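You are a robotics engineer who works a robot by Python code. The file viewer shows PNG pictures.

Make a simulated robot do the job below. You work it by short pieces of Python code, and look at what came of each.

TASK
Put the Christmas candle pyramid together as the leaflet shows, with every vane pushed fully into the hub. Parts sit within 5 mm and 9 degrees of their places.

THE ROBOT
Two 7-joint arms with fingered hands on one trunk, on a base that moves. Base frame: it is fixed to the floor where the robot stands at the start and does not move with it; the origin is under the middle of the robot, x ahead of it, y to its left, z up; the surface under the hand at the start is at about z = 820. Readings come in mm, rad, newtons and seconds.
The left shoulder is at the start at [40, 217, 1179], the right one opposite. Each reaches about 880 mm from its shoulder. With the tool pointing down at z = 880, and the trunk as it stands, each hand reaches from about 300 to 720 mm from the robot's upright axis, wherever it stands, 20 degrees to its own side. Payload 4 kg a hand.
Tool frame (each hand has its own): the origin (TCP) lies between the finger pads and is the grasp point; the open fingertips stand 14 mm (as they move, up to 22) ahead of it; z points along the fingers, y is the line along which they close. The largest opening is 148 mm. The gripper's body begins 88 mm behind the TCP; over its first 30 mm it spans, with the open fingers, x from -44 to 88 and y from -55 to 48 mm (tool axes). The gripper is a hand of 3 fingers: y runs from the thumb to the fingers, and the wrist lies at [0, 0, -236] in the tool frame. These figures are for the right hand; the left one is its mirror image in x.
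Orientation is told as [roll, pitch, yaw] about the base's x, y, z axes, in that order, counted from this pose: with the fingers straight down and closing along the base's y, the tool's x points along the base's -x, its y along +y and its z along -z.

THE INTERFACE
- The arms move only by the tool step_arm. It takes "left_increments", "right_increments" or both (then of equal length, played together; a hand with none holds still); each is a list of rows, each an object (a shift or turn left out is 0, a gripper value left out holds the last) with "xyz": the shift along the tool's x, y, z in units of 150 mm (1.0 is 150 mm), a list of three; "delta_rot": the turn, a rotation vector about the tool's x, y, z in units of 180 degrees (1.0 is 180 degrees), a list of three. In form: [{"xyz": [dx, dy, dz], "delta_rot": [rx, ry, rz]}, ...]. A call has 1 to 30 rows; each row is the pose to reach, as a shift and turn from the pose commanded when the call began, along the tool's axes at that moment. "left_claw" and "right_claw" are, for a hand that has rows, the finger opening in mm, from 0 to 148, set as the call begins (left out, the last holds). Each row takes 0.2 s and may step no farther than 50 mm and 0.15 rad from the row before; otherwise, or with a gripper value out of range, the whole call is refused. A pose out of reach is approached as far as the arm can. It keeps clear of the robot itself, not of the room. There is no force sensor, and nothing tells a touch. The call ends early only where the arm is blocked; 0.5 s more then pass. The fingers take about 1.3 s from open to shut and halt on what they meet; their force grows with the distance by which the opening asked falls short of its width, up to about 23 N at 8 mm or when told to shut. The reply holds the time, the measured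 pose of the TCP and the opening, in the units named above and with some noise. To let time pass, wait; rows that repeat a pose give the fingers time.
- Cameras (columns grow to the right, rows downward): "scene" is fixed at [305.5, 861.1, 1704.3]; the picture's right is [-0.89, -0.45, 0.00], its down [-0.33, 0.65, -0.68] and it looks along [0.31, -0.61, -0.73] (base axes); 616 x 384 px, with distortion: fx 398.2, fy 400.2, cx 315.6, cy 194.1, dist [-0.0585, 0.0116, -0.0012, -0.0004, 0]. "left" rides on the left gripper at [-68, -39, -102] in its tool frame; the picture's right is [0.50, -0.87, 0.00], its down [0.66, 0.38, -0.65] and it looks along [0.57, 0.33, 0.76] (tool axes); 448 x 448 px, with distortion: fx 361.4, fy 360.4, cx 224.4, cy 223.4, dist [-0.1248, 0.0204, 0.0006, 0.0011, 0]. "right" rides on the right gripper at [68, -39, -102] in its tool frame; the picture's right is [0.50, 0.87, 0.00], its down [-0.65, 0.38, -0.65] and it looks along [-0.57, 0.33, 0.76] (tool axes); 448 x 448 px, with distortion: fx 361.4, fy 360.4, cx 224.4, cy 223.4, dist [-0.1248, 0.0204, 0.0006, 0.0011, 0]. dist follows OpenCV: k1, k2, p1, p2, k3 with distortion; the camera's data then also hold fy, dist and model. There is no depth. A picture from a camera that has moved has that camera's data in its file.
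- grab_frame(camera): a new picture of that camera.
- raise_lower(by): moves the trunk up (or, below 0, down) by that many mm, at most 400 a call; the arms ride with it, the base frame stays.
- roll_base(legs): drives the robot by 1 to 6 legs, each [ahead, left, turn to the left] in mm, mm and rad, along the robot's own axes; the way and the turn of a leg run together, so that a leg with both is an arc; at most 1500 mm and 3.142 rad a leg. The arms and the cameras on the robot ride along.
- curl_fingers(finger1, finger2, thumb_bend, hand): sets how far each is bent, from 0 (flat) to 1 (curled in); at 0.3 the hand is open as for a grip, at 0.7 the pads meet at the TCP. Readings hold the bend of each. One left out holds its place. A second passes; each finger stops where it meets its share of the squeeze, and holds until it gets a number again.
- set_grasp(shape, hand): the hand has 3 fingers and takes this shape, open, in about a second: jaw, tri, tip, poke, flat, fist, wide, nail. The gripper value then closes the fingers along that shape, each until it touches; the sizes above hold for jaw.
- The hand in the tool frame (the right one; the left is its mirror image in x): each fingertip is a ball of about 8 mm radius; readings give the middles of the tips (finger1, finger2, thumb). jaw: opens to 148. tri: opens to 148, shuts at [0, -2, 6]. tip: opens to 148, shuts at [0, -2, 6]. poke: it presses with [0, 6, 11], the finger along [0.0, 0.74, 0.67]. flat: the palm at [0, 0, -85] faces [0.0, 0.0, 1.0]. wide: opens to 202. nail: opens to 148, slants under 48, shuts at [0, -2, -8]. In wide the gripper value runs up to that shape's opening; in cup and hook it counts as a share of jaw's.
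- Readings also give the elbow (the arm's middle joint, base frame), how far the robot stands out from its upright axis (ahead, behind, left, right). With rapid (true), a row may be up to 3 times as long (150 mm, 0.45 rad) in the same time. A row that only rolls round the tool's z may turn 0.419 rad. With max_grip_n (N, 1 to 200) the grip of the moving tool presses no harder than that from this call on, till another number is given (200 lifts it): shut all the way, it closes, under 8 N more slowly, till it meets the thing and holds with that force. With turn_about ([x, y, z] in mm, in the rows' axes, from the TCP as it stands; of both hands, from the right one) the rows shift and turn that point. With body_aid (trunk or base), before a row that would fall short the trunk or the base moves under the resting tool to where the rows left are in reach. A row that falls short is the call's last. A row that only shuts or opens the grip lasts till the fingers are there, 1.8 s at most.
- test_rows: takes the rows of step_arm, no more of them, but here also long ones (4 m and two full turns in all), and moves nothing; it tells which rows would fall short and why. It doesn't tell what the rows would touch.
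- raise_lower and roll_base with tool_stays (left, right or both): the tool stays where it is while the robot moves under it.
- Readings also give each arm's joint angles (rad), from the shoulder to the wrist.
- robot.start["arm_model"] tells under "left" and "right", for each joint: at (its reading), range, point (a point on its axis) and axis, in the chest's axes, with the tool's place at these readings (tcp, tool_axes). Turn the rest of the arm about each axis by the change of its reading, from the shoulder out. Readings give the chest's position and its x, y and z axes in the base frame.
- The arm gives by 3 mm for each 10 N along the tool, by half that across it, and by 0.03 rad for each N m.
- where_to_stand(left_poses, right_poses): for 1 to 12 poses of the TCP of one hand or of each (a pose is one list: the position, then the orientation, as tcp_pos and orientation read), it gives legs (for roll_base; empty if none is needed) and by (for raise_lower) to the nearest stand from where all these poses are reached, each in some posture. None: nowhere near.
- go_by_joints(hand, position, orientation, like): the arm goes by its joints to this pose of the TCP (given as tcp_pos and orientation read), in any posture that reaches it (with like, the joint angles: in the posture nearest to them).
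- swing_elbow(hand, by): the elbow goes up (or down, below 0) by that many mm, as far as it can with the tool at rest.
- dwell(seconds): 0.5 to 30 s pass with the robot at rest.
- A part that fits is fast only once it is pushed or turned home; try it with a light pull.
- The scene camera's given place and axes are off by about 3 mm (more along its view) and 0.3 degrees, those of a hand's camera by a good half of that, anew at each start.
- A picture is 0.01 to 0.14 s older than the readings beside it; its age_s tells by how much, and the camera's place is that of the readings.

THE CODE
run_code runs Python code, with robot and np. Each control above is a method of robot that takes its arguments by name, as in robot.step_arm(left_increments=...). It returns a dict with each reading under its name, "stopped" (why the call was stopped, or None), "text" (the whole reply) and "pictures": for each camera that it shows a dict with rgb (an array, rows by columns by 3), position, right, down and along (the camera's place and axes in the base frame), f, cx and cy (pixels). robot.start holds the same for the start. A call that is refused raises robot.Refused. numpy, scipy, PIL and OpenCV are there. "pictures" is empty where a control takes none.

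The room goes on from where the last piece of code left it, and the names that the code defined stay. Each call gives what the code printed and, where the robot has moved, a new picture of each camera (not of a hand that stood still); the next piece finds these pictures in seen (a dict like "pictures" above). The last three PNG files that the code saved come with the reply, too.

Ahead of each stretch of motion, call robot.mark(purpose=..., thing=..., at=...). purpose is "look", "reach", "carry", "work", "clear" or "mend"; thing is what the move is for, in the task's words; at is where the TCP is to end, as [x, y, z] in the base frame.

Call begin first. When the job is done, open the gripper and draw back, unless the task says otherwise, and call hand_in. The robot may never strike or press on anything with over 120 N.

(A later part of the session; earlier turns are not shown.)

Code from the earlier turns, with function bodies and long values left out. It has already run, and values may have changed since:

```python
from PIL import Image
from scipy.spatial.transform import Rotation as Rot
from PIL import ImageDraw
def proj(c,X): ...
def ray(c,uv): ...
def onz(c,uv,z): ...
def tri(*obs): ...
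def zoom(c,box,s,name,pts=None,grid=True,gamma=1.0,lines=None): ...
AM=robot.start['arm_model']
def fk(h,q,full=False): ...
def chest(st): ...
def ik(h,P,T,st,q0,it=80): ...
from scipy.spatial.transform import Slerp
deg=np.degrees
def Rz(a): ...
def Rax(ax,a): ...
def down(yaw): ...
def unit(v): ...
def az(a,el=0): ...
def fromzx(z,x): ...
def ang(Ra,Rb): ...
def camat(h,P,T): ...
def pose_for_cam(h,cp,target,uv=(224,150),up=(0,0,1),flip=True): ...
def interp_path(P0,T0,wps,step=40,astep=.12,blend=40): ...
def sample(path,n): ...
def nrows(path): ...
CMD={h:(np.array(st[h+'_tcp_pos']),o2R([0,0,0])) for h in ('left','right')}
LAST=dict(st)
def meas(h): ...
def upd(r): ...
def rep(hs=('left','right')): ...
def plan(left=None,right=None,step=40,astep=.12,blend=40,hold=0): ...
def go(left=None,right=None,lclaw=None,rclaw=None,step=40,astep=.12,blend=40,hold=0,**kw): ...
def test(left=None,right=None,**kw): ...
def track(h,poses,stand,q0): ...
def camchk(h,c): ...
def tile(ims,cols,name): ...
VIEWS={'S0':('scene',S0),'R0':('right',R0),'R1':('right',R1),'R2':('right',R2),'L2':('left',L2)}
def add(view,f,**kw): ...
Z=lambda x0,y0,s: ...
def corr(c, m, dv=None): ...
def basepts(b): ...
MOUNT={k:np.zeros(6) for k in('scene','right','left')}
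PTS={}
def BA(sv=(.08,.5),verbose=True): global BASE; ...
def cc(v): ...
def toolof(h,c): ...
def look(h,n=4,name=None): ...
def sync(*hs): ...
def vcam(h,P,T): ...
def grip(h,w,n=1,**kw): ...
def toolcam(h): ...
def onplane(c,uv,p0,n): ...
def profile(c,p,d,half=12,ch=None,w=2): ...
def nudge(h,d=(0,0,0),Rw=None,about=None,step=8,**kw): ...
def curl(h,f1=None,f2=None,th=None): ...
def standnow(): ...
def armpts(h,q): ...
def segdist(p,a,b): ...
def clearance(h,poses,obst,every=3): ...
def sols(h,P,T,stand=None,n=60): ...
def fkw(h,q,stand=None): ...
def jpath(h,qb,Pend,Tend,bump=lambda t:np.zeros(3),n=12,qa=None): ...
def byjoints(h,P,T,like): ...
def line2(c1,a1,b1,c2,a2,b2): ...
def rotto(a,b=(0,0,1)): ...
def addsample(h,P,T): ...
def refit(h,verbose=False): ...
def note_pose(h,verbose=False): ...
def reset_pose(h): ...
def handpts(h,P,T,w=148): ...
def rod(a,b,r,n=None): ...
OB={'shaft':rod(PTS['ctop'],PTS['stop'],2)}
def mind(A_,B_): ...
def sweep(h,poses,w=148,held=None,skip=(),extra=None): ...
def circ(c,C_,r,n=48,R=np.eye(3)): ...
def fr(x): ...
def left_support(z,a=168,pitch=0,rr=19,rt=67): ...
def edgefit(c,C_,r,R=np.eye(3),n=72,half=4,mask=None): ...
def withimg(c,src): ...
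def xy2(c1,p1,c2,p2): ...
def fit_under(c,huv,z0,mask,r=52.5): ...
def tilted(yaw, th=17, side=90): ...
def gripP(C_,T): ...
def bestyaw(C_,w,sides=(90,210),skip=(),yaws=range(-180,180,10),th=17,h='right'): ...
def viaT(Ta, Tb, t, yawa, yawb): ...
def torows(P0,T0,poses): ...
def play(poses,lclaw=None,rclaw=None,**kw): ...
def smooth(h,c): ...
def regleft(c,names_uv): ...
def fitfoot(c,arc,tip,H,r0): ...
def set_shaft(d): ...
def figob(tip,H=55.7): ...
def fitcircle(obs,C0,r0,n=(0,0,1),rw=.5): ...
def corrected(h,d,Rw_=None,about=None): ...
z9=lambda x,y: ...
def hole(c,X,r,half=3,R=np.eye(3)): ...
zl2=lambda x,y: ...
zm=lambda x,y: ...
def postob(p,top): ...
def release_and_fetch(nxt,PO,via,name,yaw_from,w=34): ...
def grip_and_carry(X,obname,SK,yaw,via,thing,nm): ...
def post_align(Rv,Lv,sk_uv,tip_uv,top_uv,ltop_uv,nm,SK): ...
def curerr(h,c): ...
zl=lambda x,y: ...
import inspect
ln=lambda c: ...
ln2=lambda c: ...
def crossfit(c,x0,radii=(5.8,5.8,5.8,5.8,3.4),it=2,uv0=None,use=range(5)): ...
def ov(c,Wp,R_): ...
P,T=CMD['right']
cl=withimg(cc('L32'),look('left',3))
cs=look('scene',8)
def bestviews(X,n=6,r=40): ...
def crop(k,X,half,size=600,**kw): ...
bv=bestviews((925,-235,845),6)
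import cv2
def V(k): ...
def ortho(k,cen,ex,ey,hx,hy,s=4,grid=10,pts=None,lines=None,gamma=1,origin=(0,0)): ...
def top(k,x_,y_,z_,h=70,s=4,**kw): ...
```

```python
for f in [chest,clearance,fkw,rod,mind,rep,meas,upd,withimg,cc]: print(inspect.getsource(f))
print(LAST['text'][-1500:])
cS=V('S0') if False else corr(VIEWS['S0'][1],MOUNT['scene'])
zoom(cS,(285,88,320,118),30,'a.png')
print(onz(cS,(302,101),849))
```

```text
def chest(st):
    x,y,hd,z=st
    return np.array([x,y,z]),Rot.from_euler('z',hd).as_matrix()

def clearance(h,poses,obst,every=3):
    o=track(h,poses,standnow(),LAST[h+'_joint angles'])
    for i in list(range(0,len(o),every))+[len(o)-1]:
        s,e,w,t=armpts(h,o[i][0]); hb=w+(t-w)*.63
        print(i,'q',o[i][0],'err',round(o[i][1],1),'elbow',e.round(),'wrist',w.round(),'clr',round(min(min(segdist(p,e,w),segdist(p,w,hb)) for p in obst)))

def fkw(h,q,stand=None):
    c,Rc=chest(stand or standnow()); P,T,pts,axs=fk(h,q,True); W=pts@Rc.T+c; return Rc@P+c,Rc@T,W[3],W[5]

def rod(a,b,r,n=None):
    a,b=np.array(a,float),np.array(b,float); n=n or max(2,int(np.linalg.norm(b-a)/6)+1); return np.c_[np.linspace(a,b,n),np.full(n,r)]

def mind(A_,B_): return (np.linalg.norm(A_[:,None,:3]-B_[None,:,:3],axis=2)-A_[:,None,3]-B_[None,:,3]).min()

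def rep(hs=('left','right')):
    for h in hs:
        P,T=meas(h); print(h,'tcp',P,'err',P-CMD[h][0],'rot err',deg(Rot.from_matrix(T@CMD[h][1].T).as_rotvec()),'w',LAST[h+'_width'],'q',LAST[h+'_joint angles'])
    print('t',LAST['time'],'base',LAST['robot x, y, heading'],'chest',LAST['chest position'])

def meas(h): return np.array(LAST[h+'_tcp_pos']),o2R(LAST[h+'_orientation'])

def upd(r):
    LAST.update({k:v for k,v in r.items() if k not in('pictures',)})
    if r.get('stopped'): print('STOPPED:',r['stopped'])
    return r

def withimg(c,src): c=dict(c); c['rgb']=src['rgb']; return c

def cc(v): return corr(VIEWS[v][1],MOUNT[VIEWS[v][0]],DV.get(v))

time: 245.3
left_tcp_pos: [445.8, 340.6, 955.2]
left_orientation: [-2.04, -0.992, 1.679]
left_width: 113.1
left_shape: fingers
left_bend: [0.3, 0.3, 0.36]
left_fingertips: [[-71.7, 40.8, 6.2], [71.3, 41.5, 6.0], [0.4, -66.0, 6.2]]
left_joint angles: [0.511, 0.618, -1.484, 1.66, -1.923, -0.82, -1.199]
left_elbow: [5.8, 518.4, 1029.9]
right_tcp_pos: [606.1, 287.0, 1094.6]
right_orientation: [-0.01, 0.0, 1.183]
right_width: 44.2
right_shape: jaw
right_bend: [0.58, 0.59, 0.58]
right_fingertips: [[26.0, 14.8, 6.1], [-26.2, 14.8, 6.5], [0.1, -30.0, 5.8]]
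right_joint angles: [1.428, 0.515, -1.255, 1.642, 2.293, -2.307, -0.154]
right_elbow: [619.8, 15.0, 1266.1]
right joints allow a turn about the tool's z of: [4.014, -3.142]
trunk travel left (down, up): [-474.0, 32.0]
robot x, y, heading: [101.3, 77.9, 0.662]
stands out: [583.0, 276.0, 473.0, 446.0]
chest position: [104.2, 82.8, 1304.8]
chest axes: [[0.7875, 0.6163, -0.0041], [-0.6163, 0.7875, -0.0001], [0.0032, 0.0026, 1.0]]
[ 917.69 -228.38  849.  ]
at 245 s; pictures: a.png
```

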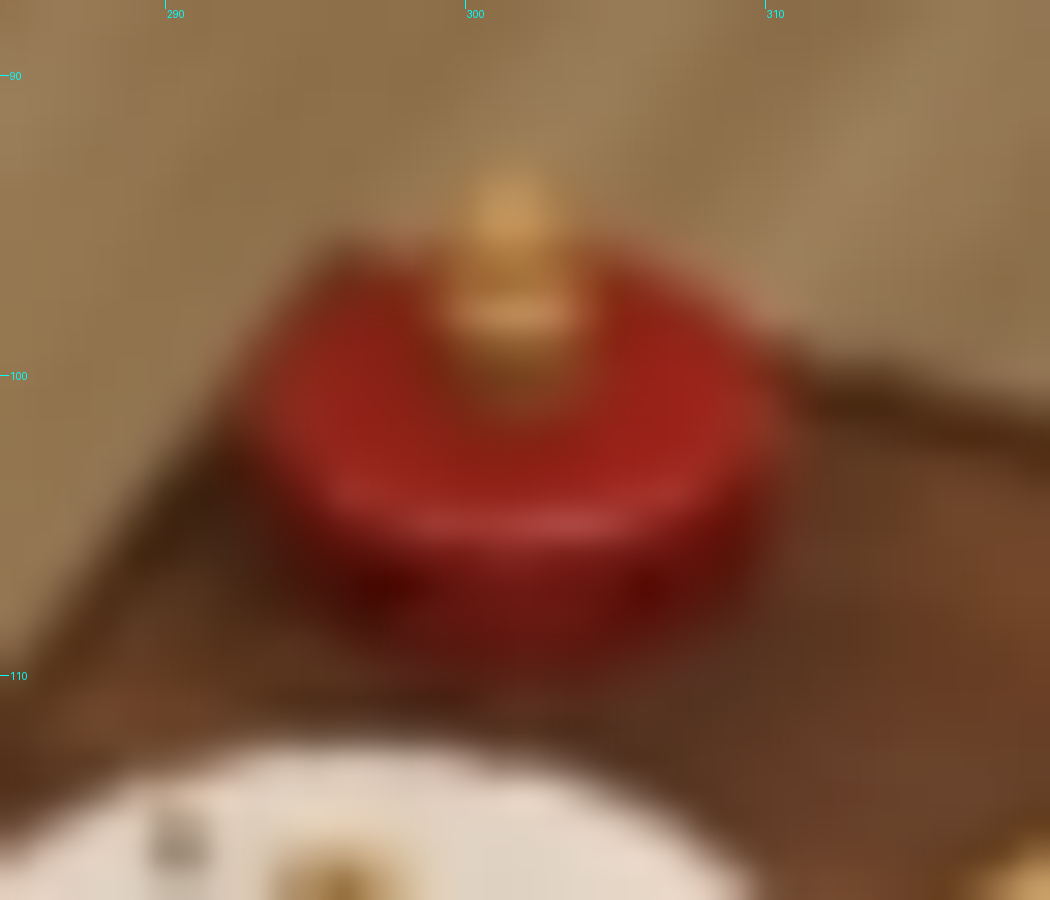

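```python
AX=np.array([605.5,291.1,0]); HUB=np.array([917,-226,840.])
VANES={1:((558.3,-255.8,834.3),95),2:((609.9,-251.3,834.3),95),3:((661.8,-246.8,834.3),95),4:((816.7,-232,834.3),95),5:((701.5,-15.7,828),-49),6:((884.5,-69,828),95)}
def vframe(A,slant=0):
    es=az(A); el=az(A+90); en=np.array([0,0,1.]); R_=Rax(es,slant); return np.c_[es,R_@el,R_@en]   # columns: along, high side, normal
def tool_in_vane(end,sT=50,dyaw=0):
    yaw={'f1':-150,'th':-270,'f2':-30}[end]+dyaw
    return np.array([sT,0,5.7]),down(yaw)
def toolpose(O,F,g): return np.array(O)+F@g[0],F@g[1]
print(vframe(250,35).round(2))
def wrist(P,T): return P-236*T[:,2]
need={'hub':(HUB+[0,0,6],down(30)),'hubp':(AX+[0,0,1085],down(30))}
for k,(O,A) in VANES.items(): need['v%d'%k]=toolpose(O,vframe(A),tool_in_vane('f1'))
for A in(250,310): need['i%d'%A]=toolpose(AX+[0,0,1050]+az(A)*25,vframe(A,35),tool_in_vane('f1'))
PL,TL=CMD['left']; wl=wrist(PL+[0,0,60],TL)
res=[]
for y_ in range(-120,90,20):
  x_=410-.0875*y_-276-22
  for hd in np.arange(.3,1.1,.08):
    for z_ in(1180,1210,1240,1270,1300):
        c_,Rc=chest((x_,y_,hd,z_)); sr=c_+Rc@[40,-217,0]; sl=c_+Rc@[40,217,0]
        d={k:np.linalg.norm(wrist(*p)-sr) for k,p in need.items()}; dl=np.linalg.norm(wl-sl)
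        m=min(645-max(d.values()),(min(d.values())-295)*.5,645-dl,(dl-295)*.5)
        res.append((round(m),round(x_),y_,round(hd,2),z_,{k:round(v) for k,v in d.items()},round(dl)))
res.sort(key=lambda r:-r[0])
for r_ in res[:14]: print(r_)
```

```text
[[-0.34  0.77 -0.54]
 [-0.94 -0.28  0.2 ]
 [ 0.    0.57  0.82]]
(13, 121, -100, np.float64(1.02), 1300, {'hub': 631, 'hubp': 547, 'v1': 320, 'v2': 358, 'v3': 400, 'v4': 535, 'v5': 485, 'v6': 621, 'i250': 467, 'i310': 396}, 564)
(11, 122, -120, np.float64(1.02), 1300, {'hub': 628, 'hubp': 564, 'v1': 318, 'v2': 356, 'v3': 398, 'v4': 534, 'v5': 489, 'v6': 625, 'i250': 486, 'i310': 411}, 576)
(10, 119, -80, np.float64(1.02), 1300, {'hub': 635, 'hubp': 531, 'v1': 324, 'v2': 362, 'v3': 403, 'v4': 537, 'v5': 482, 'v6': 617, 'i250': 448, 'i310': 380}, 553)
(10, 116, -40, np.float64(1.02), 1270, {'hub': 634, 'hubp': 502, 'v1': 315, 'v2': 354, 'v3': 396, 'v4': 532, 'v5': 464, 'v6': 602, 'i250': 409, 'i310': 348}, 512)
(9, 122, -120, np.float64(0.94), 1300, {'hub': 634, 'hubp': 581, 'v1': 323, 'v2': 362, 'v3': 404, 'v4': 541, 'v5': 500, 'v6': 636, 'i250': 503, 'i310': 429}, 562)
(8, 121, -100, np.float64(0.86), 1270, {'hub': 634, 'hubp': 584, 'v1': 311, 'v2': 353, 'v3': 397, 'v4': 538, 'v5': 494, 'v6': 633, 'i250': 499, 'i310': 428}, 518)
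(8, 121, -100, np.float64(0.94), 1300, {'hub': 637, 'hubp': 565, 'v1': 324, 'v2': 363, 'v3': 405, 'v4': 541, 'v5': 495, 'v6': 631, 'i250': 484, 'i310': 413}, 550)
(8, 119, -80, np.float64(0.86), 1270, {'hub': 637, 'hubp': 568, 'v1': 312, 'v2': 354, 'v3': 398, 'v4': 539, 'v5': 489, 'v6': 629, 'i250': 481, 'i310': 412}, 507)
(8, 117, -60, np.float64(0.94), 1270, {'hub': 634, 'hubp': 535, 'v1': 311, 'v2': 351, 'v3': 395, 'v4': 533, 'v5': 475, 'v6': 614, 'i250': 445, 'i310': 380}, 509)
(8, 112, 0, np.float64(1.02), 1240, {'hub': 637, 'hubp': 476, 'v1': 314, 'v2': 353, 'v3': 395, 'v4': 531, 'v5': 451, 'v6': 591, 'i250': 372, 'i310': 321}, 473)
(7, 122, -120, np.float64(0.86), 1270, {'hub': 633, 'hubp': 601, 'v1': 310, 'v2': 352, 'v3': 397, 'v4': 538, 'v5': 499, 'v6': 638, 'i250': 518, 'i310': 443}, 531)
(7, 117, -60, np.float64(1.02), 1270, {'hub': 629, 'hubp': 517, 'v1': 309, 'v2': 348, 'v3': 391, 'v4': 528, 'v5': 465, 'v6': 604, 'i250': 427, 'i310': 363}, 523)
(7, 116, -40, np.float64(0.94), 1270, {'hub': 638, 'hubp': 519, 'v1': 316, 'v2': 356, 'v3': 399, 'v4': 536, 'v5': 473, 'v6': 611, 'i250': 426, 'i310': 365}, 498)
(7, 110, 20, np.float64(1.02), 1210, {'hub': 637, 'hubp': 468, 'v1': 310, 'v2': 349, 'v3': 392, 'v4': 528, 'v5': 441, 'v6': 583, 'i250': 356, 'i310': 311}, 446)
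at 245 s; pictures: none, as the robot has not moved
```

```python
np.set_printoptions(precision=2,suppress=True,linewidth=160)
def lin(a,b,n=12,ya=None,yb=None):
    sl=Slerp([0,1],Rot.from_matrix([a[1],b[1]]))
    return [(a[0]+(b[0]-a[0])*t,sl(t).as_matrix() if ya is None else viaT(a[1],b[1],t,ya,yb)) for t in np.linspace(0,1,n+1)[1:]]
MOUTH=AX+[0,0,1050]+az(250)*35
PLo,TLo=pose_for_cam('left',MOUTH+az(160)*265+[0,0,2],MOUTH,(235,125),flip=False)
print(PLo,TLo[:,2],'cur',CMD['left'][0],CMD['left'][1][:,2],deg(ang(TLo,CMD['left'][1])))
for stz in [(113,-10,.85),(112,0,.78),(115,-30,.8)]:
    st=(*stz,1300); stl=(*stz,1190); q=np.array(LAST['right_joint angles']); print(stz)
    o=track('right',lin(CMD['right'],need['hub']),stl,q); print('hub',o[-1])
    o=track('right',lin(need['hub'],need['hubp']),st,o[-1][0]); print('hubp',o[-1]); qh=o[-1][0]
    for k,y_ in((1,-55),(3,-55),(4,-55),(5,161),(6,-55)):
        o=track('right',lin(need['hubp'],need['v%d'%k],20,30,y_),st,qh); print(k,o[-1][0],max(a[1] for a in o).round(1),end=' | ')
        o=track('right',lin(need['v%d'%k],need['i250'],20,y_,100),st,o[-1][0]); print(o[-1][0],max(a[1] for a in o).round(1),end=' | ')
        o=track('right',lin(need['i250'],need['i310'],8),st,o[-1][0]); print(o[-1][0],max(a[1] for a in o).round(1))
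    for s_ in(st,stl): print('left',ik('left',PLo,TLo,s_,LAST['left_joint angles']))
```

```text
[ 463.63  309.49 1024.6 ] [ 0.86 -0.29  0.42] cur [444.07 340.91 956.03] [ 0.93 -0.28  0.25] 10.902432936500304
(113, -10, 0.85)
hub (array([ 0.99,  1.2 , -0.94,  0.56,  1.93, -1.74, -1.4 ]), np.float64(0.16127327013389264), np.float64(0.00014914959491887133))
hubp (array([ 1.46,  0.52, -1.32,  1.48,  2.23, -2.19,  0.46]), np.float64(0.054246679941858944), np.float64(4.490881033340963e-05))
1 [ 0.58  1.66 -1.7   2.22  0.96 -0.83  1.41] 0.0 | [ 1.48  0.43 -1.63  1.91  2.42 -2.81  0.21] 0.0 | [ 0.65  0.44 -0.38  2.13  1.52 -2.69 -1.85] 0.2
3 [ 0.64  1.61 -1.54  1.9   1.46 -0.85  0.9 ] 0.0 | [ 1.49  0.43 -1.65  1.91  2.39 -2.77  0.17] 0.0 | [ 0.65  0.44 -0.38  2.13  1.52 -2.69 -1.85] 0.2
4 [ 0.7   1.36 -1.28  1.22  1.92 -1.16  0.38] 0.0 | [ 1.51  0.43 -1.67  1.91  2.36 -2.71  0.13] 0.0 | [ 0.65  0.44 -0.38  2.13  1.52 -2.69 -1.85] 0.2
5 [ 0.26  1.09 -0.49  1.58  1.6  -1.68 -2.79] 0.0 | [ 1.53  0.43 -1.7   1.91  2.31 -2.64  0.08] 0.0 | [ 0.64  0.43 -0.37  2.13  1.52 -2.7  -1.85] 0.3
6 [ 0.98  0.84 -1.13  0.57  1.8  -1.47  0.34] 0.1 | [ 1.52  0.43 -1.68  1.91  2.34 -2.69  0.12] 0.1 | [ 0.65  0.44 -0.38  2.13  1.52 -2.69 -1.85] 0.2
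left (array([ 0.75,  0.48, -1.57,  1.46, -2.07, -1.  , -0.75]), np.float64(0.025688586842282753), np.float64(7.778573855558721e-05))
left (array([ 0.85,  0.59, -1.46,  1.81, -1.94, -0.68, -1.  ]), np.float64(0.019216113093122746), np.float64(4.55364064068787e-05))
(112, 0, 0.78)
hub (array([ 1.13,  1.03, -0.87,  0.34,  1.74, -1.77, -1.52]), np.float64(0.1406723546936834), np.float64(0.0003120322921526319))
hubp (array([ 1.44,  0.44, -1.29,  1.44,  2.22, -2.23,  0.45]), np.float64(0.05907203472159135), np.float64(4.192697525526994e-05))
1 [ 0.52  1.62 -1.56  2.19  1.07 -0.89  1.31] 0.0 | [ 1.47  0.37 -1.62  1.89  2.41 -2.83  0.18] 0.0 | [ 0.67  0.39 -0.43  2.1   1.47 -2.64 -1.92] 0.2
3 [ 0.59  1.55 -1.4   1.87  1.51 -0.95  0.86] 0.0 | [ 1.47  0.37 -1.63  1.89  2.39 -2.8   0.16] 0.0 | [ 0.67  0.39 -0.43  2.1   1.47 -2.64 -1.92] 0.2
4 [ 0.69  1.27 -1.14  1.17  1.87 -1.29  0.39] 0.0 | [ 1.49  0.37 -1.65  1.89  2.35 -2.75  0.11] 0.0 | [ 0.67  0.39 -0.43  2.1   1.47 -2.64 -1.92] 0.2
5 [ 0.28  0.91 -0.33  1.54  1.56 -1.91 -2.81] 0.0 | [ 1.52  0.37 -1.69  1.89  2.3  -2.65  0.05] 0.0 | [ 0.67  0.38 -0.41  2.1   1.47 -2.65 -1.92] 0.2
6 [ 1.05  0.68 -1.06  0.35  1.71 -1.49  0.21] 0.2 | [ 1.49  0.37 -1.65  1.89  2.35 -2.74  0.11] 0.1 | [ 0.67  0.39 -0.43  2.1   1.47 -2.64 -1.92] 0.2
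left (array([ 0.7 ,  0.54, -1.53,  1.54, -2.04, -0.98, -0.84]), np.float64(0.0050560733864929855), np.float64(1.6192793475033305e-05))
left (array([ 0.78,  0.65, -1.41,  1.88, -1.88, -0.66, -1.11]), np.float64(0.02540205063768015), np.float64(6.268573760615878e-05))
(115, -30, 0.8)
hub (array([ 1.04,  1.09, -0.87,  0.56,  1.82, -1.8 , -1.34]), np.float64(0.15171328800550682), np.float64(0.0001749362323287212))
hubp (array([ 1.45,  0.39, -1.3 ,  1.34,  2.2 , -2.21,  0.41]), np.float64(0.0708746577295458), np.float64(4.109766561753498e-05))
1 [ 0.56  1.57 -1.56  2.23  1.07 -0.98  1.4 ] 0.0 | [ 1.46  0.33 -1.6   1.79  2.38 -2.82  0.13] 0.0 | [ 0.72  0.38 -0.49  2.03  1.41 -2.57 -1.92] 0.2
3 [ 0.63  1.52 -1.41  1.9   1.48 -1.    0.97] 0.0 | [ 1.47  0.33 -1.61  1.79  2.36 -2.79  0.11] 0.0 | [ 0.72  0.38 -0.49  2.03  1.41 -2.57 -1.92] 0.2
4 [ 0.72  1.26 -1.18  1.21  1.85 -1.28  0.47] 0.0 | [ 1.48  0.32 -1.63  1.79  2.33 -2.74  0.07] 0.0 | [ 0.72  0.38 -0.49  2.03  1.41 -2.57 -1.92] 0.2
5 [ 0.34  0.92 -0.44  1.54  1.57 -1.88 -2.75] 0.0 | [ 1.52  0.32 -1.68  1.79  2.28 -2.64  0.  ] 0.0 | [ 0.72  0.38 -0.49  2.03  1.41 -2.57 -1.92] 0.2
6 [ 1.06  0.66 -1.1   0.35  1.73 -1.48  0.25] 0.2 | [ 1.49  0.32 -1.64  1.79  2.33 -2.73  0.06] 0.1 | [ 0.72  0.38 -0.49  2.03  1.41 -2.57 -1.92] 0.2
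left (array([ 0.74,  0.55, -1.54,  1.46, -2.06, -1.03, -0.72]), np.float64(0.03613068990366961), np.float64(0.00010658877546532688))
left (array([ 0.85,  0.67, -1.45,  1.81, -1.94, -0.72, -0.95]), np.float64(0.015460572237356618), np.float64(3.603138590806009e-05))
at 245 s; pictures: none, as the robot has not moved
```

```python
def family(h,P,T,st,sign=-1,n=50):
    S=[q for q in sols(h,P,T,st,n) if q[5]*sign>0]
    return sorted(S,key=lambda q:q[2])
st=(115,-30,.8,1300)
for A in(250,270,290,310,330,350):
    P,T=toolpose(AX+[0,0,1050]+az(A)*15,vframe(A,35),tool_in_vane('f1'))
    S=family('right',P,T,st)
    print(A,len(S),round(np.linalg.norm(wrist(P,T)-(chest(st)[0]+chest(st)[1]@[40,-217,0]))))
    for q in S[::max(1,len(S)//4)]: print('   ',q,fkw('right',q,st)[2].round())
```

```text
250 4 460
    [ 1.61  0.29 -1.81  1.74  2.16 -2.38 -0.19] [ 599.   48. 1311.]
    [ 1.56  0.3  -1.74  1.74  2.19 -2.49 -0.12] [ 601.   45. 1295.]
    [ 1.48  0.31 -1.63  1.74  2.3  -2.72  0.02] [ 602.   42. 1269.]
    [ 1.45  0.31 -1.58  1.74  2.37 -2.83  0.11] [ 601.   41. 1259.]
270 8 418
    [ 2.1   0.09 -2.54  1.93  1.75 -1.25 -0.78] [ 535.   66. 1467.]
    [ 1.54  0.44 -1.71  1.93  1.89 -2.33 -0.54] [ 626.   -0. 1287.]
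    [ 1.31  0.44 -1.41  1.93  2.11 -2.83 -0.31] [ 619.   -7. 1219.]
    [ 0.59 -0.36 -0.14  1.93  0.35 -2.78 -1.98] [ 350.   89. 1034.]
290 6 393
    [ 2.1   0.26 -2.54  2.03  1.42 -1.15 -1.02] [ 574.   19. 1461.]
    [ 2.1   0.27 -2.53  2.03  1.42 -1.16 -1.02] [ 575.   18. 1460.]
    [ 1.99  0.39 -2.35  2.03  1.47 -1.38 -1.05] [ 606.   -6. 1423.]
    [ 0.99  0.48 -0.97  2.03  1.78 -2.83 -0.97] [ 602.  -49. 1132.]
    [ 0.58 -0.23 -0.1   2.03  0.66 -2.77 -2.23] [ 385.   63. 1022.]
    [ 0.57 -0.37  0.03  2.03  0.32 -2.52 -2.59] [ 348.   87. 1032.]
310 10 393
    [ 1.68  0.7  -1.9   2.03  1.33 -1.5  -1.62] [ 655.  -91. 1324.]
    [ 0.99  0.62 -0.95  2.03  1.41 -2.19 -1.78] [ 621.  -95. 1146.]
    [ 0.89  0.55 -0.8   2.03  1.42 -2.32 -1.81] [ 604.  -86. 1117.]
    [ 0.84  0.5  -0.71  2.03  1.42 -2.4  -1.83] [ 591.  -79. 1099.]
    [ 0.69  0.29 -0.42  2.03  1.39 -2.67 -1.94] [ 533.  -42. 1047.]
330 14 417
    [ 2.03  0.59 -2.47  1.93  1.13 -0.71 -2.01] [ 632.  -77. 1420.]
    [ 1.54  0.81 -1.72  1.93  1.32 -1.26 -2.26] [ 660. -129. 1290.]
    [ 0.88  0.61 -0.72  1.93  1.38 -1.95 -2.43] [ 611. -110. 1121.]
    [ 0.73 -0.36  0.41  1.93  0.76 -2.56  2.97] [ 387.  105. 1061.]
    [ 0.73 -0.36  0.41  1.93  0.76 -2.56  2.97] [ 387.  106. 1061.]
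350 16 459
    [ 2.03  0.58 -2.54  1.75  1.53 -0.35 -2.91] [ 632.  -76. 1420.]
    [ 1.11  0.76 -1.05  1.75  1.53 -1.45 -2.97] [ 643. -130. 1190.]
    [ 0.8  -0.25  0.44  1.75  1.15 -2.74  2.92] [ 433.   96. 1073.]
    [ 0.86 -0.34  0.58  1.75  0.95 -2.69  2.73] [ 414.  121. 1093.]
at 245 s; pictures: none, as the robot has not moved
```

```python
OB['cross']=np.r_[rod([*PTS['ps_a'][:2],958],[*PTS['ps_c'][:2],958],12),rod([*PTS['ps_b'][:2],958],[*PTS['ps_d'][:2],958],12),rod(AX+[0,0,962],AX+[0,0,975],12)]
OB['shaft']=rod(AX+[0,0,860],AX+[0,0,1050],5)
b=np.array(LAST['robot x, y, heading']); tgt=np.array([115,-30,.8]); dth=tgt[2]-b[2]
d=Rot.from_euler('z',-(b[2]+dth/2)).as_matrix()[:2,:2]@(tgt[:2]-b[:2]); print(d,dth)
robot.mark(purpose='reach',thing='hub',at=[917,-226,1030])
r=upd(robot.roll_base(legs=[[float(d[0]),float(d[1]),float(dth)]]))
reset_pose('right'); reset_pose('left'); rep()
AI=270; MOUTH=AX+[0,0,1050]+az(AI)*35
PLo,TLo=pose_for_cam('left',MOUTH+az(182)*262+[0,0,2],MOUTH,(240,125),flip=False)
print(PLo,TLo[:,2])
WL=[(PLo,TLo)]; WR=[(np.array([700,60,1085.]),down(55)),(np.array([917,-226,1030.]),down(30))]
ps=plan(WL,WR); sweep('left',ps['left']); sweep('right',ps['right'],90)
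test(WL,WR)
```

```text
[-61.84 -89.48] 0.138
left tcp [419.6 280.2 956.1] err [-0.17  0.52  0.74] rot err [-0.06 -0.01  0.02] w 113.1 q [0.511, 0.618, -1.484, 1.662, -1.923, -0.82, -1.199]
right tcp [ 587.2  248.6 1095. ] err [ 0.02  0.31 -0.11] rot err [ 0.02 -0.07  0.06] w 44.2 q [1.428, 0.513, -1.253, 1.641, 2.293, -2.309, -0.155]
t 247.4 base [112.7, -26.6, 0.799] chest [116.1, -22.7, 1304.0]
[ 468.72  256.85 1024.62] [0.9  0.06 0.42]
closest [('cross', (np.float64(37.4), 16)), ('pa', (np.float64(41.2), 16)), ('cs_c', (np.float64(47.9), 2)), ('santa', (np.float64(63.3), 16)), ('pd', (np.float64(69.6), 16))] of 17
closest [('shaft', (np.float64(31.9), 0)), ('cross', (np.float64(95.3), 0)), ('pa', (np.float64(112.3), 0)), ('pb', (np.float64(113.0), 0)), ('pd', (np.float64(123.6), 0))] of 17
17 rows: every row is in reach
left fingertips at the last pose, as now bent (base frame): [[453.0, 325.0, 1066.0], [510.0, 260.0, 953.0], [466.0, 197.0, 1057.0]]
right fingertips at the last pose, as now bent (base frame): [[887.0, -227.0, 1023.0], [932.0, -201.0, 1023.0], [932.0, -253.0, 1023.0]]
at 247 s; pictures: scene, right, left
```

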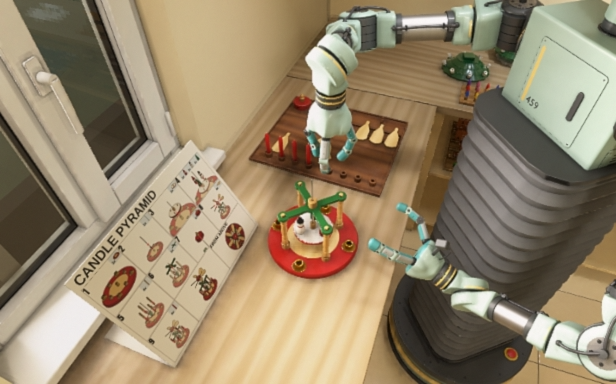

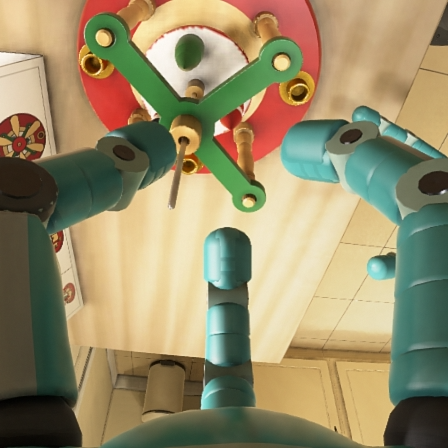

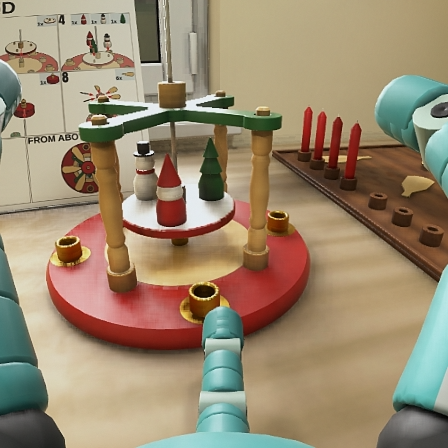

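```python
look('right',3,'R69'); look('left',3,'L69')
robot.mark(purpose='reach',thing='hub',at=[917,-226,925])
go(WL,WR,rclaw=92,blend=80)
look('right',3,'R70')
r=upd(robot.raise_lower(by=-105,tool_stays='left'))
reset_pose('right'); rep()
look('right',4,'R71'); look('left',4,'L71')
tile([zoom(R70,(0,0,448,448),2,None),zoom(R71,(0,0,448,448),2,None)],2,'a.png')
```

```text
left tcp [ 468.8  256.3 1025.6] err [ 0.08 -0.55  0.98] rot err [0.05 0.03 0.01] w 113.1 q [0.394, 0.422, -1.121, 2.051, -1.346, -0.602, -2.171]
right tcp [ 918.  -225.1  924.7] err [ 0.26  0.03 -0.24] rot err [-0.03  0.04  0.01] w 91.5 q [1.152, 1.192, -0.894, 0.728, 1.922, -2.005, -1.159]
t 254.4 base [112.7, -26.7, 0.798] chest [117.1, -25.1, 1199.9]
at 254 s; pictures: scene, right, left, a.png
```

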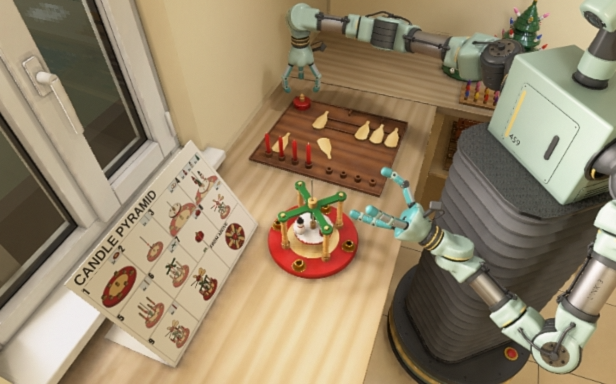

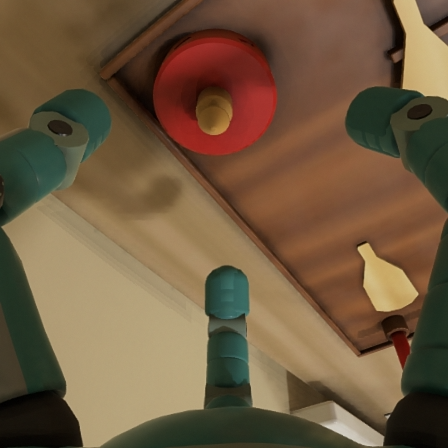

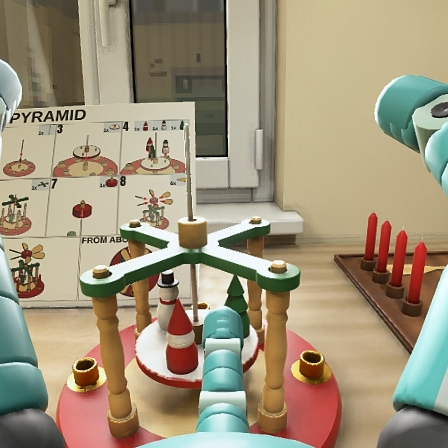

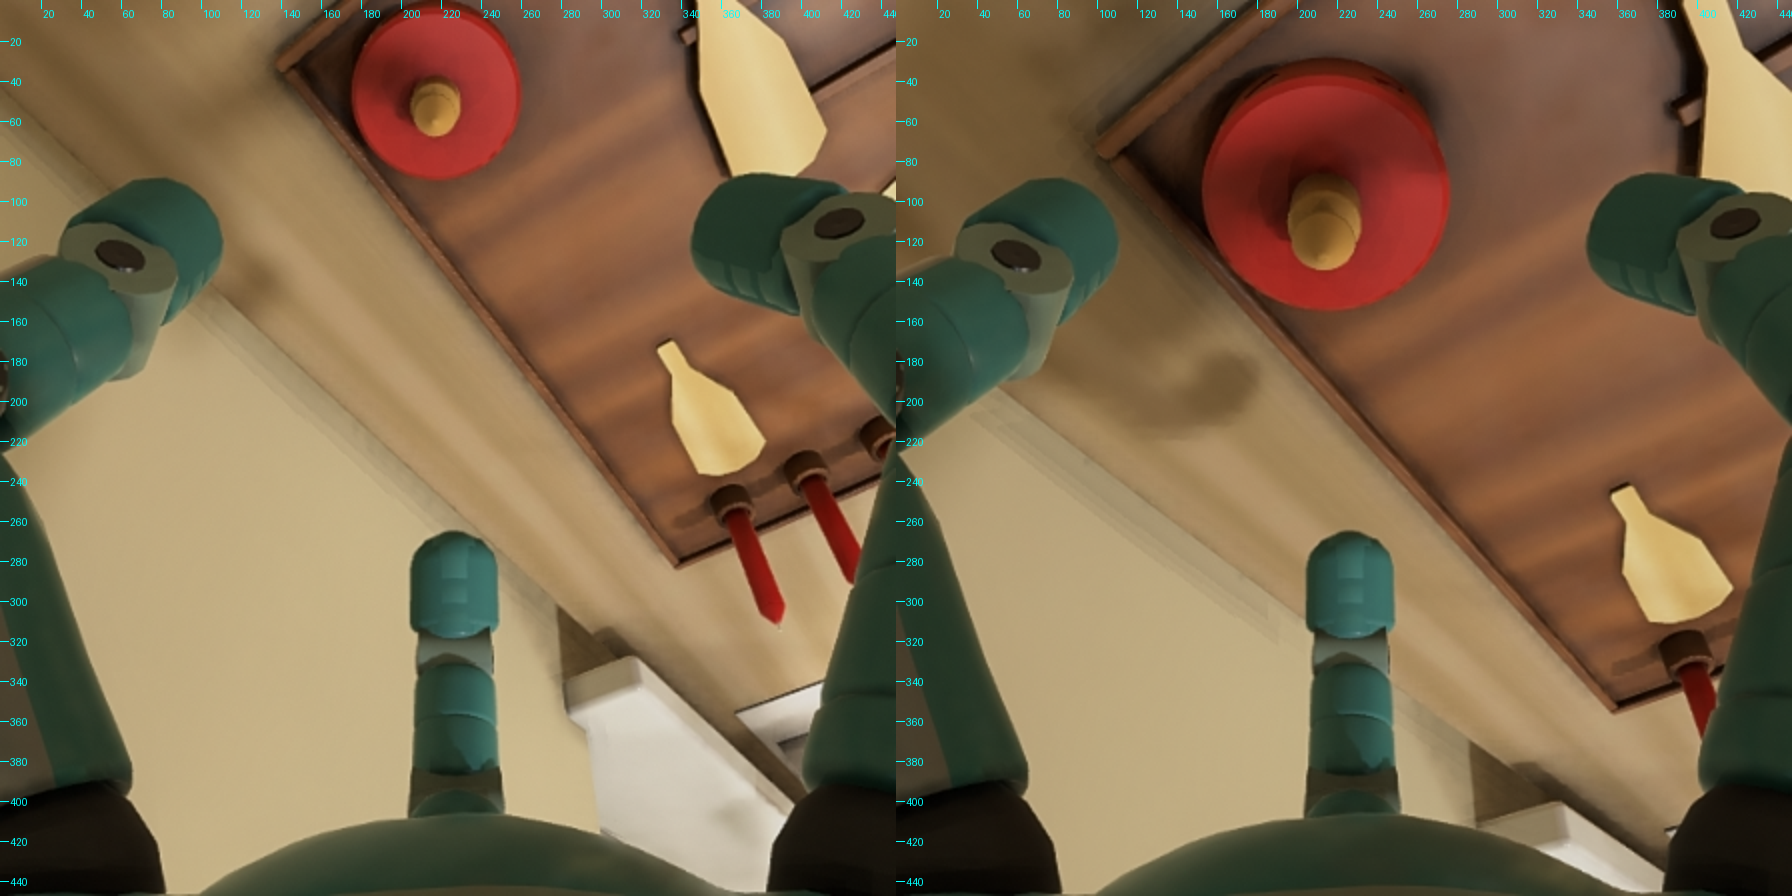

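```python
X,e=tri((R70,(218,46.5)),(R71,(215,97)),(cS,(301.7,100.7))); print(X,e)
C0=onz(R71,(215,97),852); print(C0)
e1=edgefit(R71,C0,32,half=5,mask=lambda p:p[1]>70); e0=edgefit(R70,C0,32,half=5,mask=lambda p:p[1]>25)
Ch,rh,res=fitcircle([(R71,e1),(R70,e0)],C0,32,rw=.01); print(Ch,rh,np.abs(res).mean())
print('finial',tri((R70,(217.5,61)),(R71,(213.5,127)),(cS,(301.6,93.5))))
L=lambda c:[circ(c,Ch,rh),circ(c,[*Ch[:2],826.4],rh),circ(c,Ch,9),circ(c,Ch+[0,0,12],9)]
tile([zoom(R71,(140,15,290,165),6,None,lines=L(R71),gamma=.7),zoom(R71,(140,15,290,165),6,None,gamma=.6)],2,'a.png')
```

```text
[ 920.39 -232.79  846.35] [[-0.9, -0.5], [0.1, 2.1], [0.2, 0.1]]
[ 918.59 -235.67  852.  ]
[ 921.45 -231.4   845.61] 32.46582133572134 0.5193548387096774
finial (array([ 920.65, -231.56,  878.38]), [[-0.5, -1.4], [1.1, 1.5], [-0.1, 0.0]])
at 254 s; pictures: a.png
```

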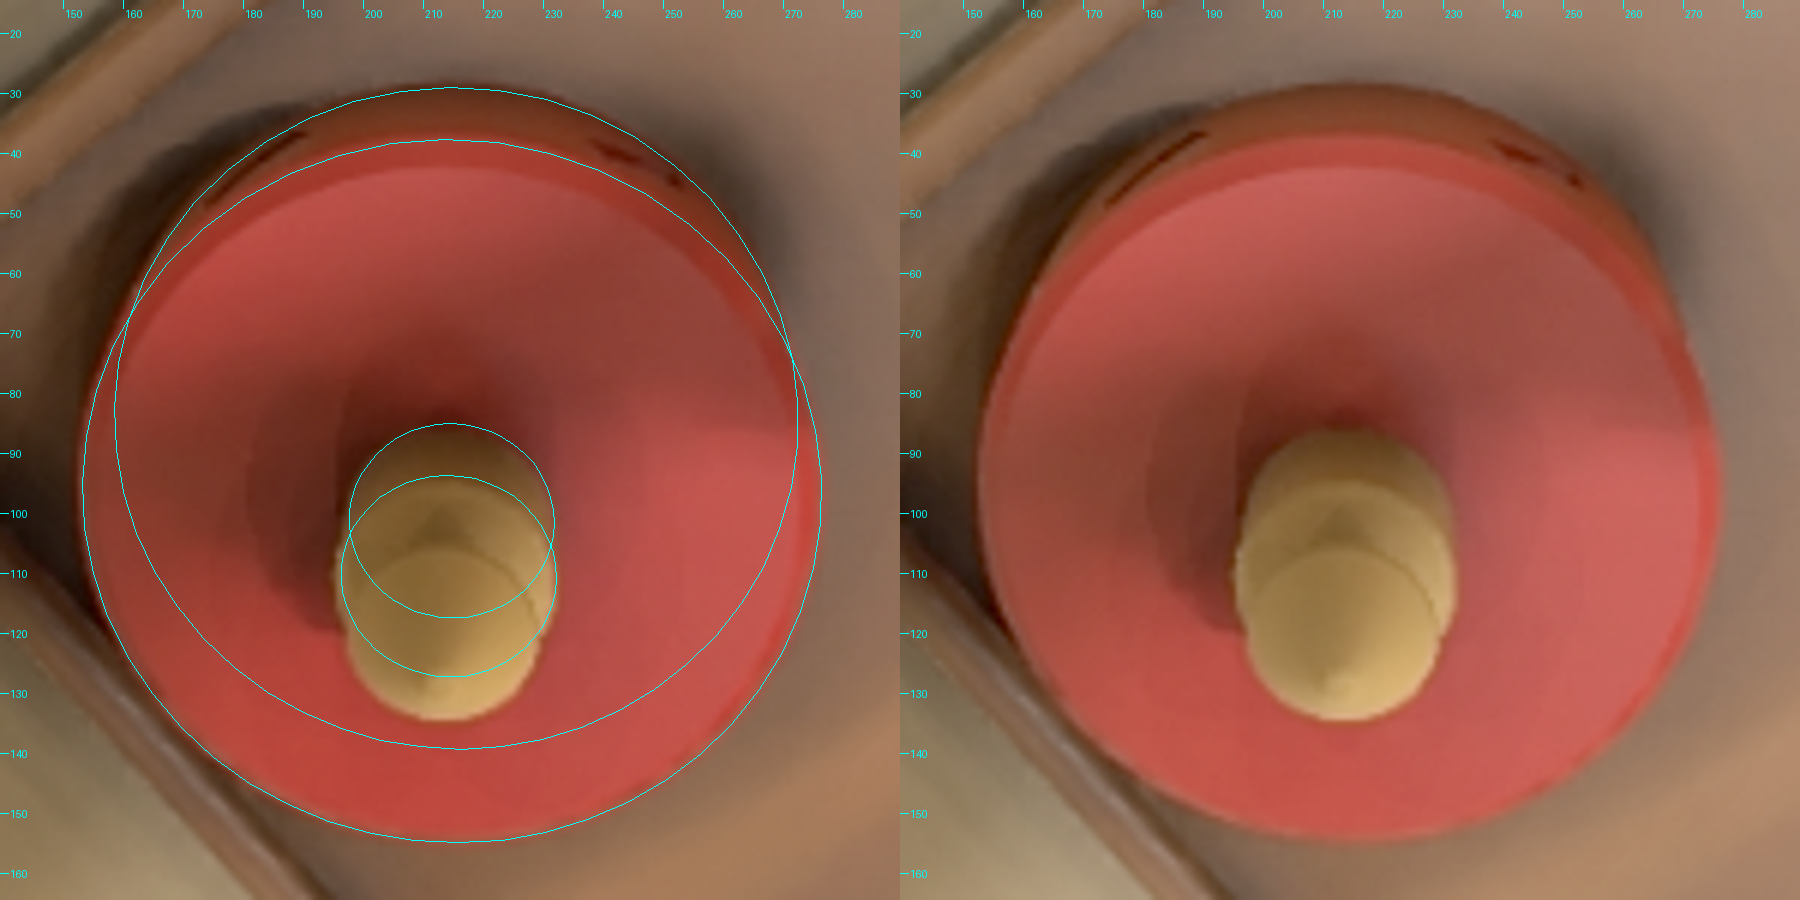

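```python
print(tri((R70,(141.5,33)),(R71,(104,75))), tri((R70,(339,282)),(R71,(358,353))))
def oncyl(c,uv,C_,r,axis=(0,0,1)):
    d=ray(c,uv); o=c['position']-np.array(C_); a=unit(axis); dp=d-a*(d@a); op=o-a*(o@a)
    A_=dp@dp;B_=2*op@dp;Cc=op@op-r*r; t=(-B_-np.sqrt(max(B_*B_-4*A_*Cc,0)))/(2*A_); X=o+t*d
    return round(deg(np.arctan2(X[1],X[0]))%360,1),round(X@a,1)
for uv in [(174,49),(190,36.5),(238,38),(253,45)]: print(oncyl(R71,uv,[*Ch[:2],826.4],32.5))
im=top(R71,921,-231,831,70,6,lines=[np.array([48*az(a)[:2]+8*az(t)[:2] for t in range(0,361,20)]) for a in(60,180,300)]); im.save('a.png')
```

```text
(array([ 968.18, -270.45,  832.28]), [[-1.2, -1.2], [1.8, 1.6]]) (array([935.11, 106.43, 826.25]), [[-0.8, 0.2], [0.9, -0.2]])
(np.float64(279.1), np.float64(10.4))
(np.float64(262.6), np.float64(5.1))
(np.float64(218.4), np.float64(10.2))
(np.float64(202.1), np.float64(5.7))
at 254 s; pictures: a.png
```

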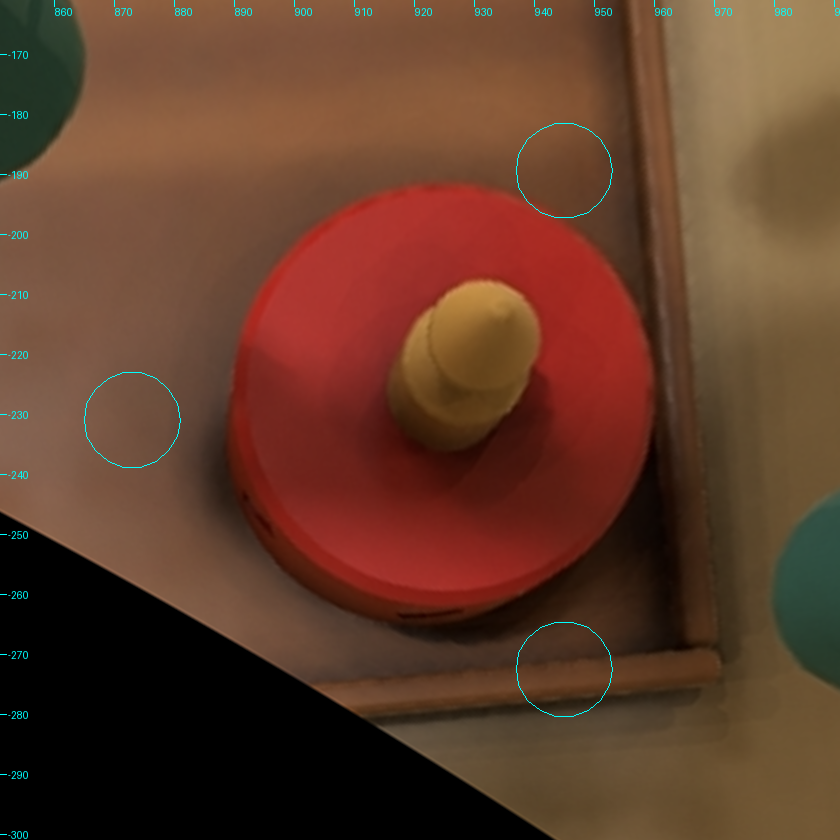

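```python
G=np.array([921.2,-231.4,846.3]); TG=down(42)
W=[(G+[0,0,30],TG,25),(G,TG,8)]
test(right=W)
robot.mark(purpose='reach',thing='hub',at=G.tolist())
go(right=W,rclaw=79,blend=10)
look('right',3,'R72'); print(R72['P'],meas('right')[0])
zoom(R72,(0,0,448,448),3,'a.png',lines=[circ(R72,Ch,32.5),circ(R72,[*Ch[:2],826.4],32.5)],gamma=.7)
```

```text
8 rows: every row is in reach
right fingertips at the last pose, as now bent (base frame): [[867.0, -243.0, 840.0], [937.0, -180.0, 839.0], [957.0, -272.0, 839.0]]
[ 921.96 -231.27  846.19] [ 922.  -232.   845.6]
at 256 s; pictures: scene, right, a.png
```

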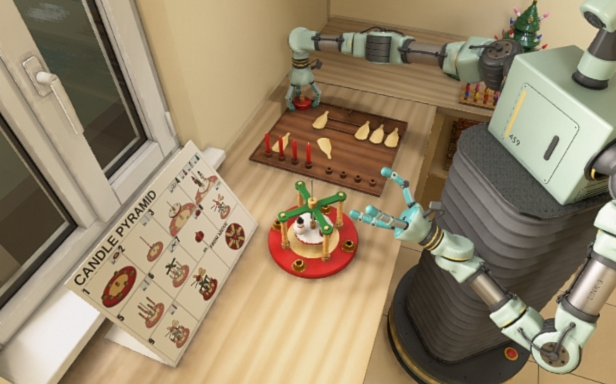

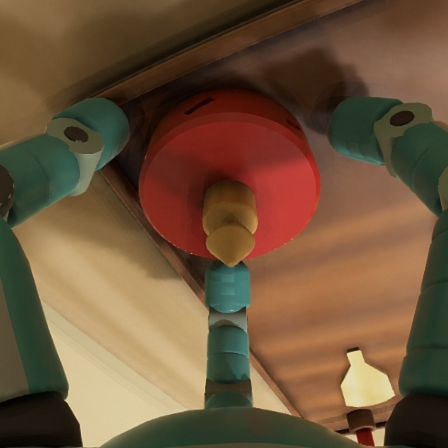

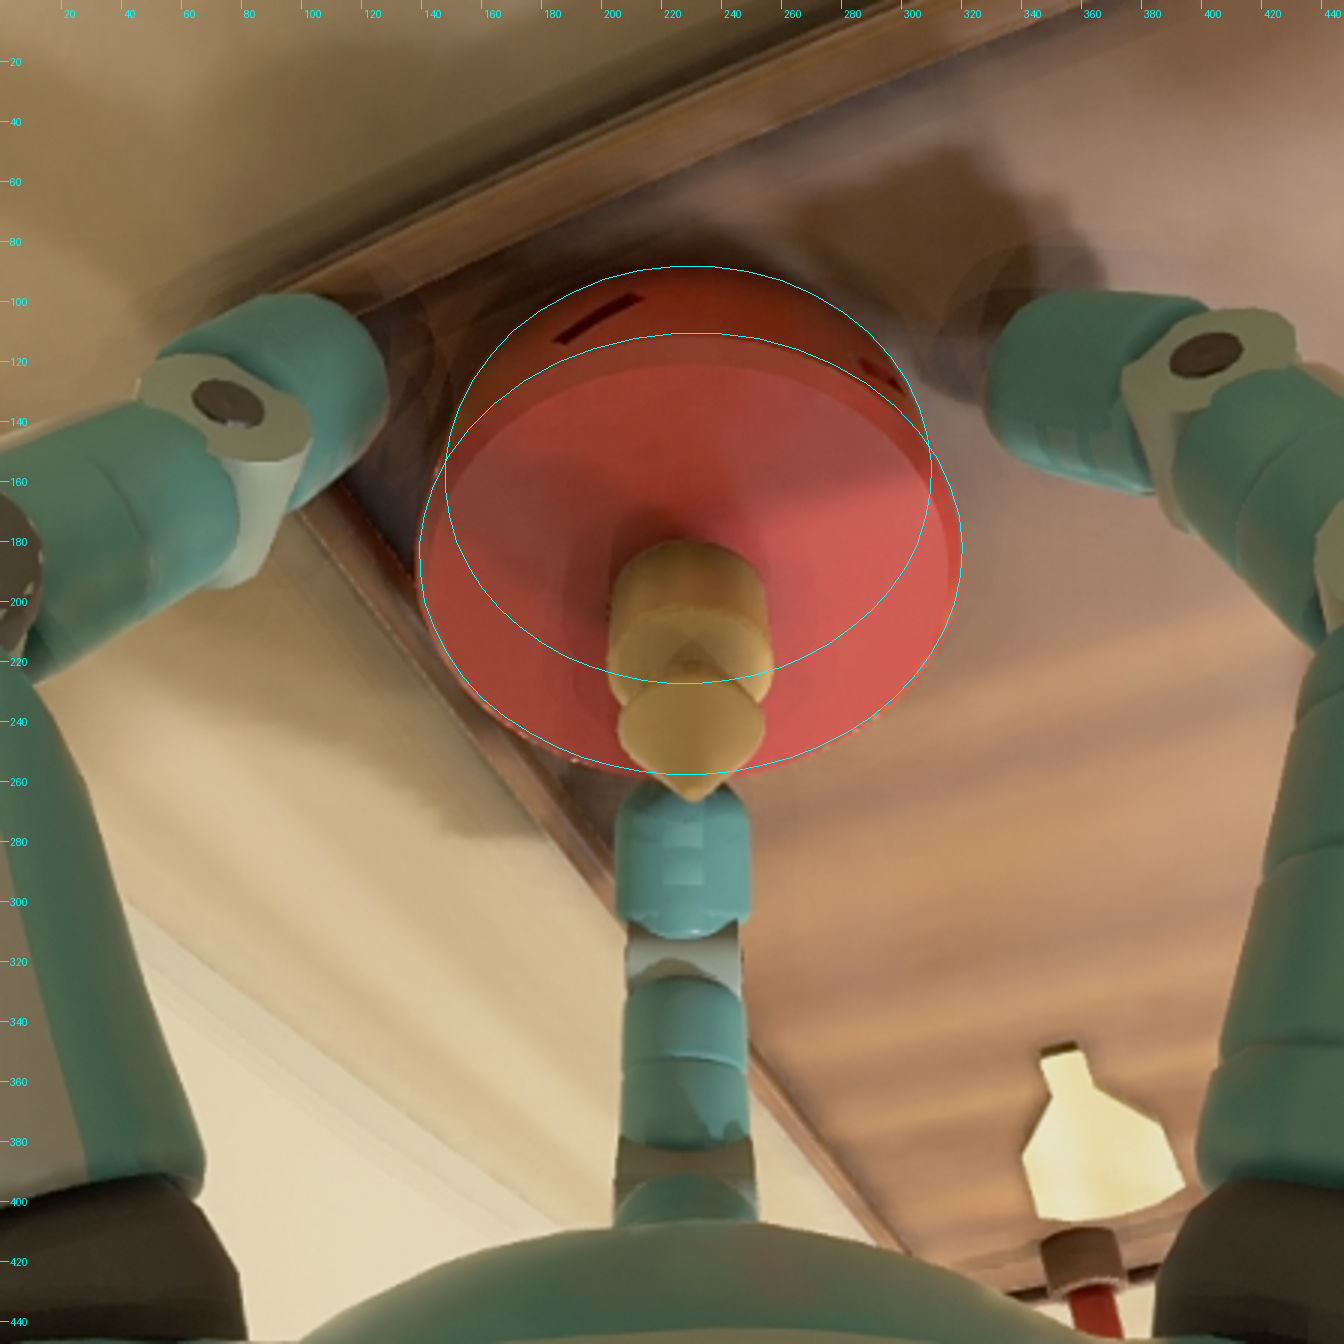

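```python
grip('right',0,max_grip_n=8)
look('right',2,'R73')
P,T=CMD['right']
robot.mark(purpose='carry',thing='hub',at=(P+[0,0,25]).tolist())
go(right=[(P+[-1,1,25],T,8)])
look('right',3,'R74'); print(R74['P'],meas('right')[0],LAST['right_width'])
L=lambda c,dz:[circ(c,[*c['P'][:2],c['P'][2]-.6+dz],32.5),circ(c,[*c['P'][:2],c['P'][2]-19.8+dz],32.5)]
tile([zoom(R73,(75,50,375,300),3,None,lines=L(R73,0),gamma=.7),zoom(R74,(75,50,375,300),3,None,lines=L(R74,0),gamma=.7)],2,'a.png')
```

```text
right width 59.0 [[32.8, 19.4, 6.8], [-32.4, 19.3, 5.3], [-0.3, -36.0, 5.3]] [0.54, 0.54, 0.54] t 258.0
[ 919.27 -229.    870.44] [ 920.2 -230.3  870.5] 58.9
at 259 s; pictures: scene, right, a.png
```

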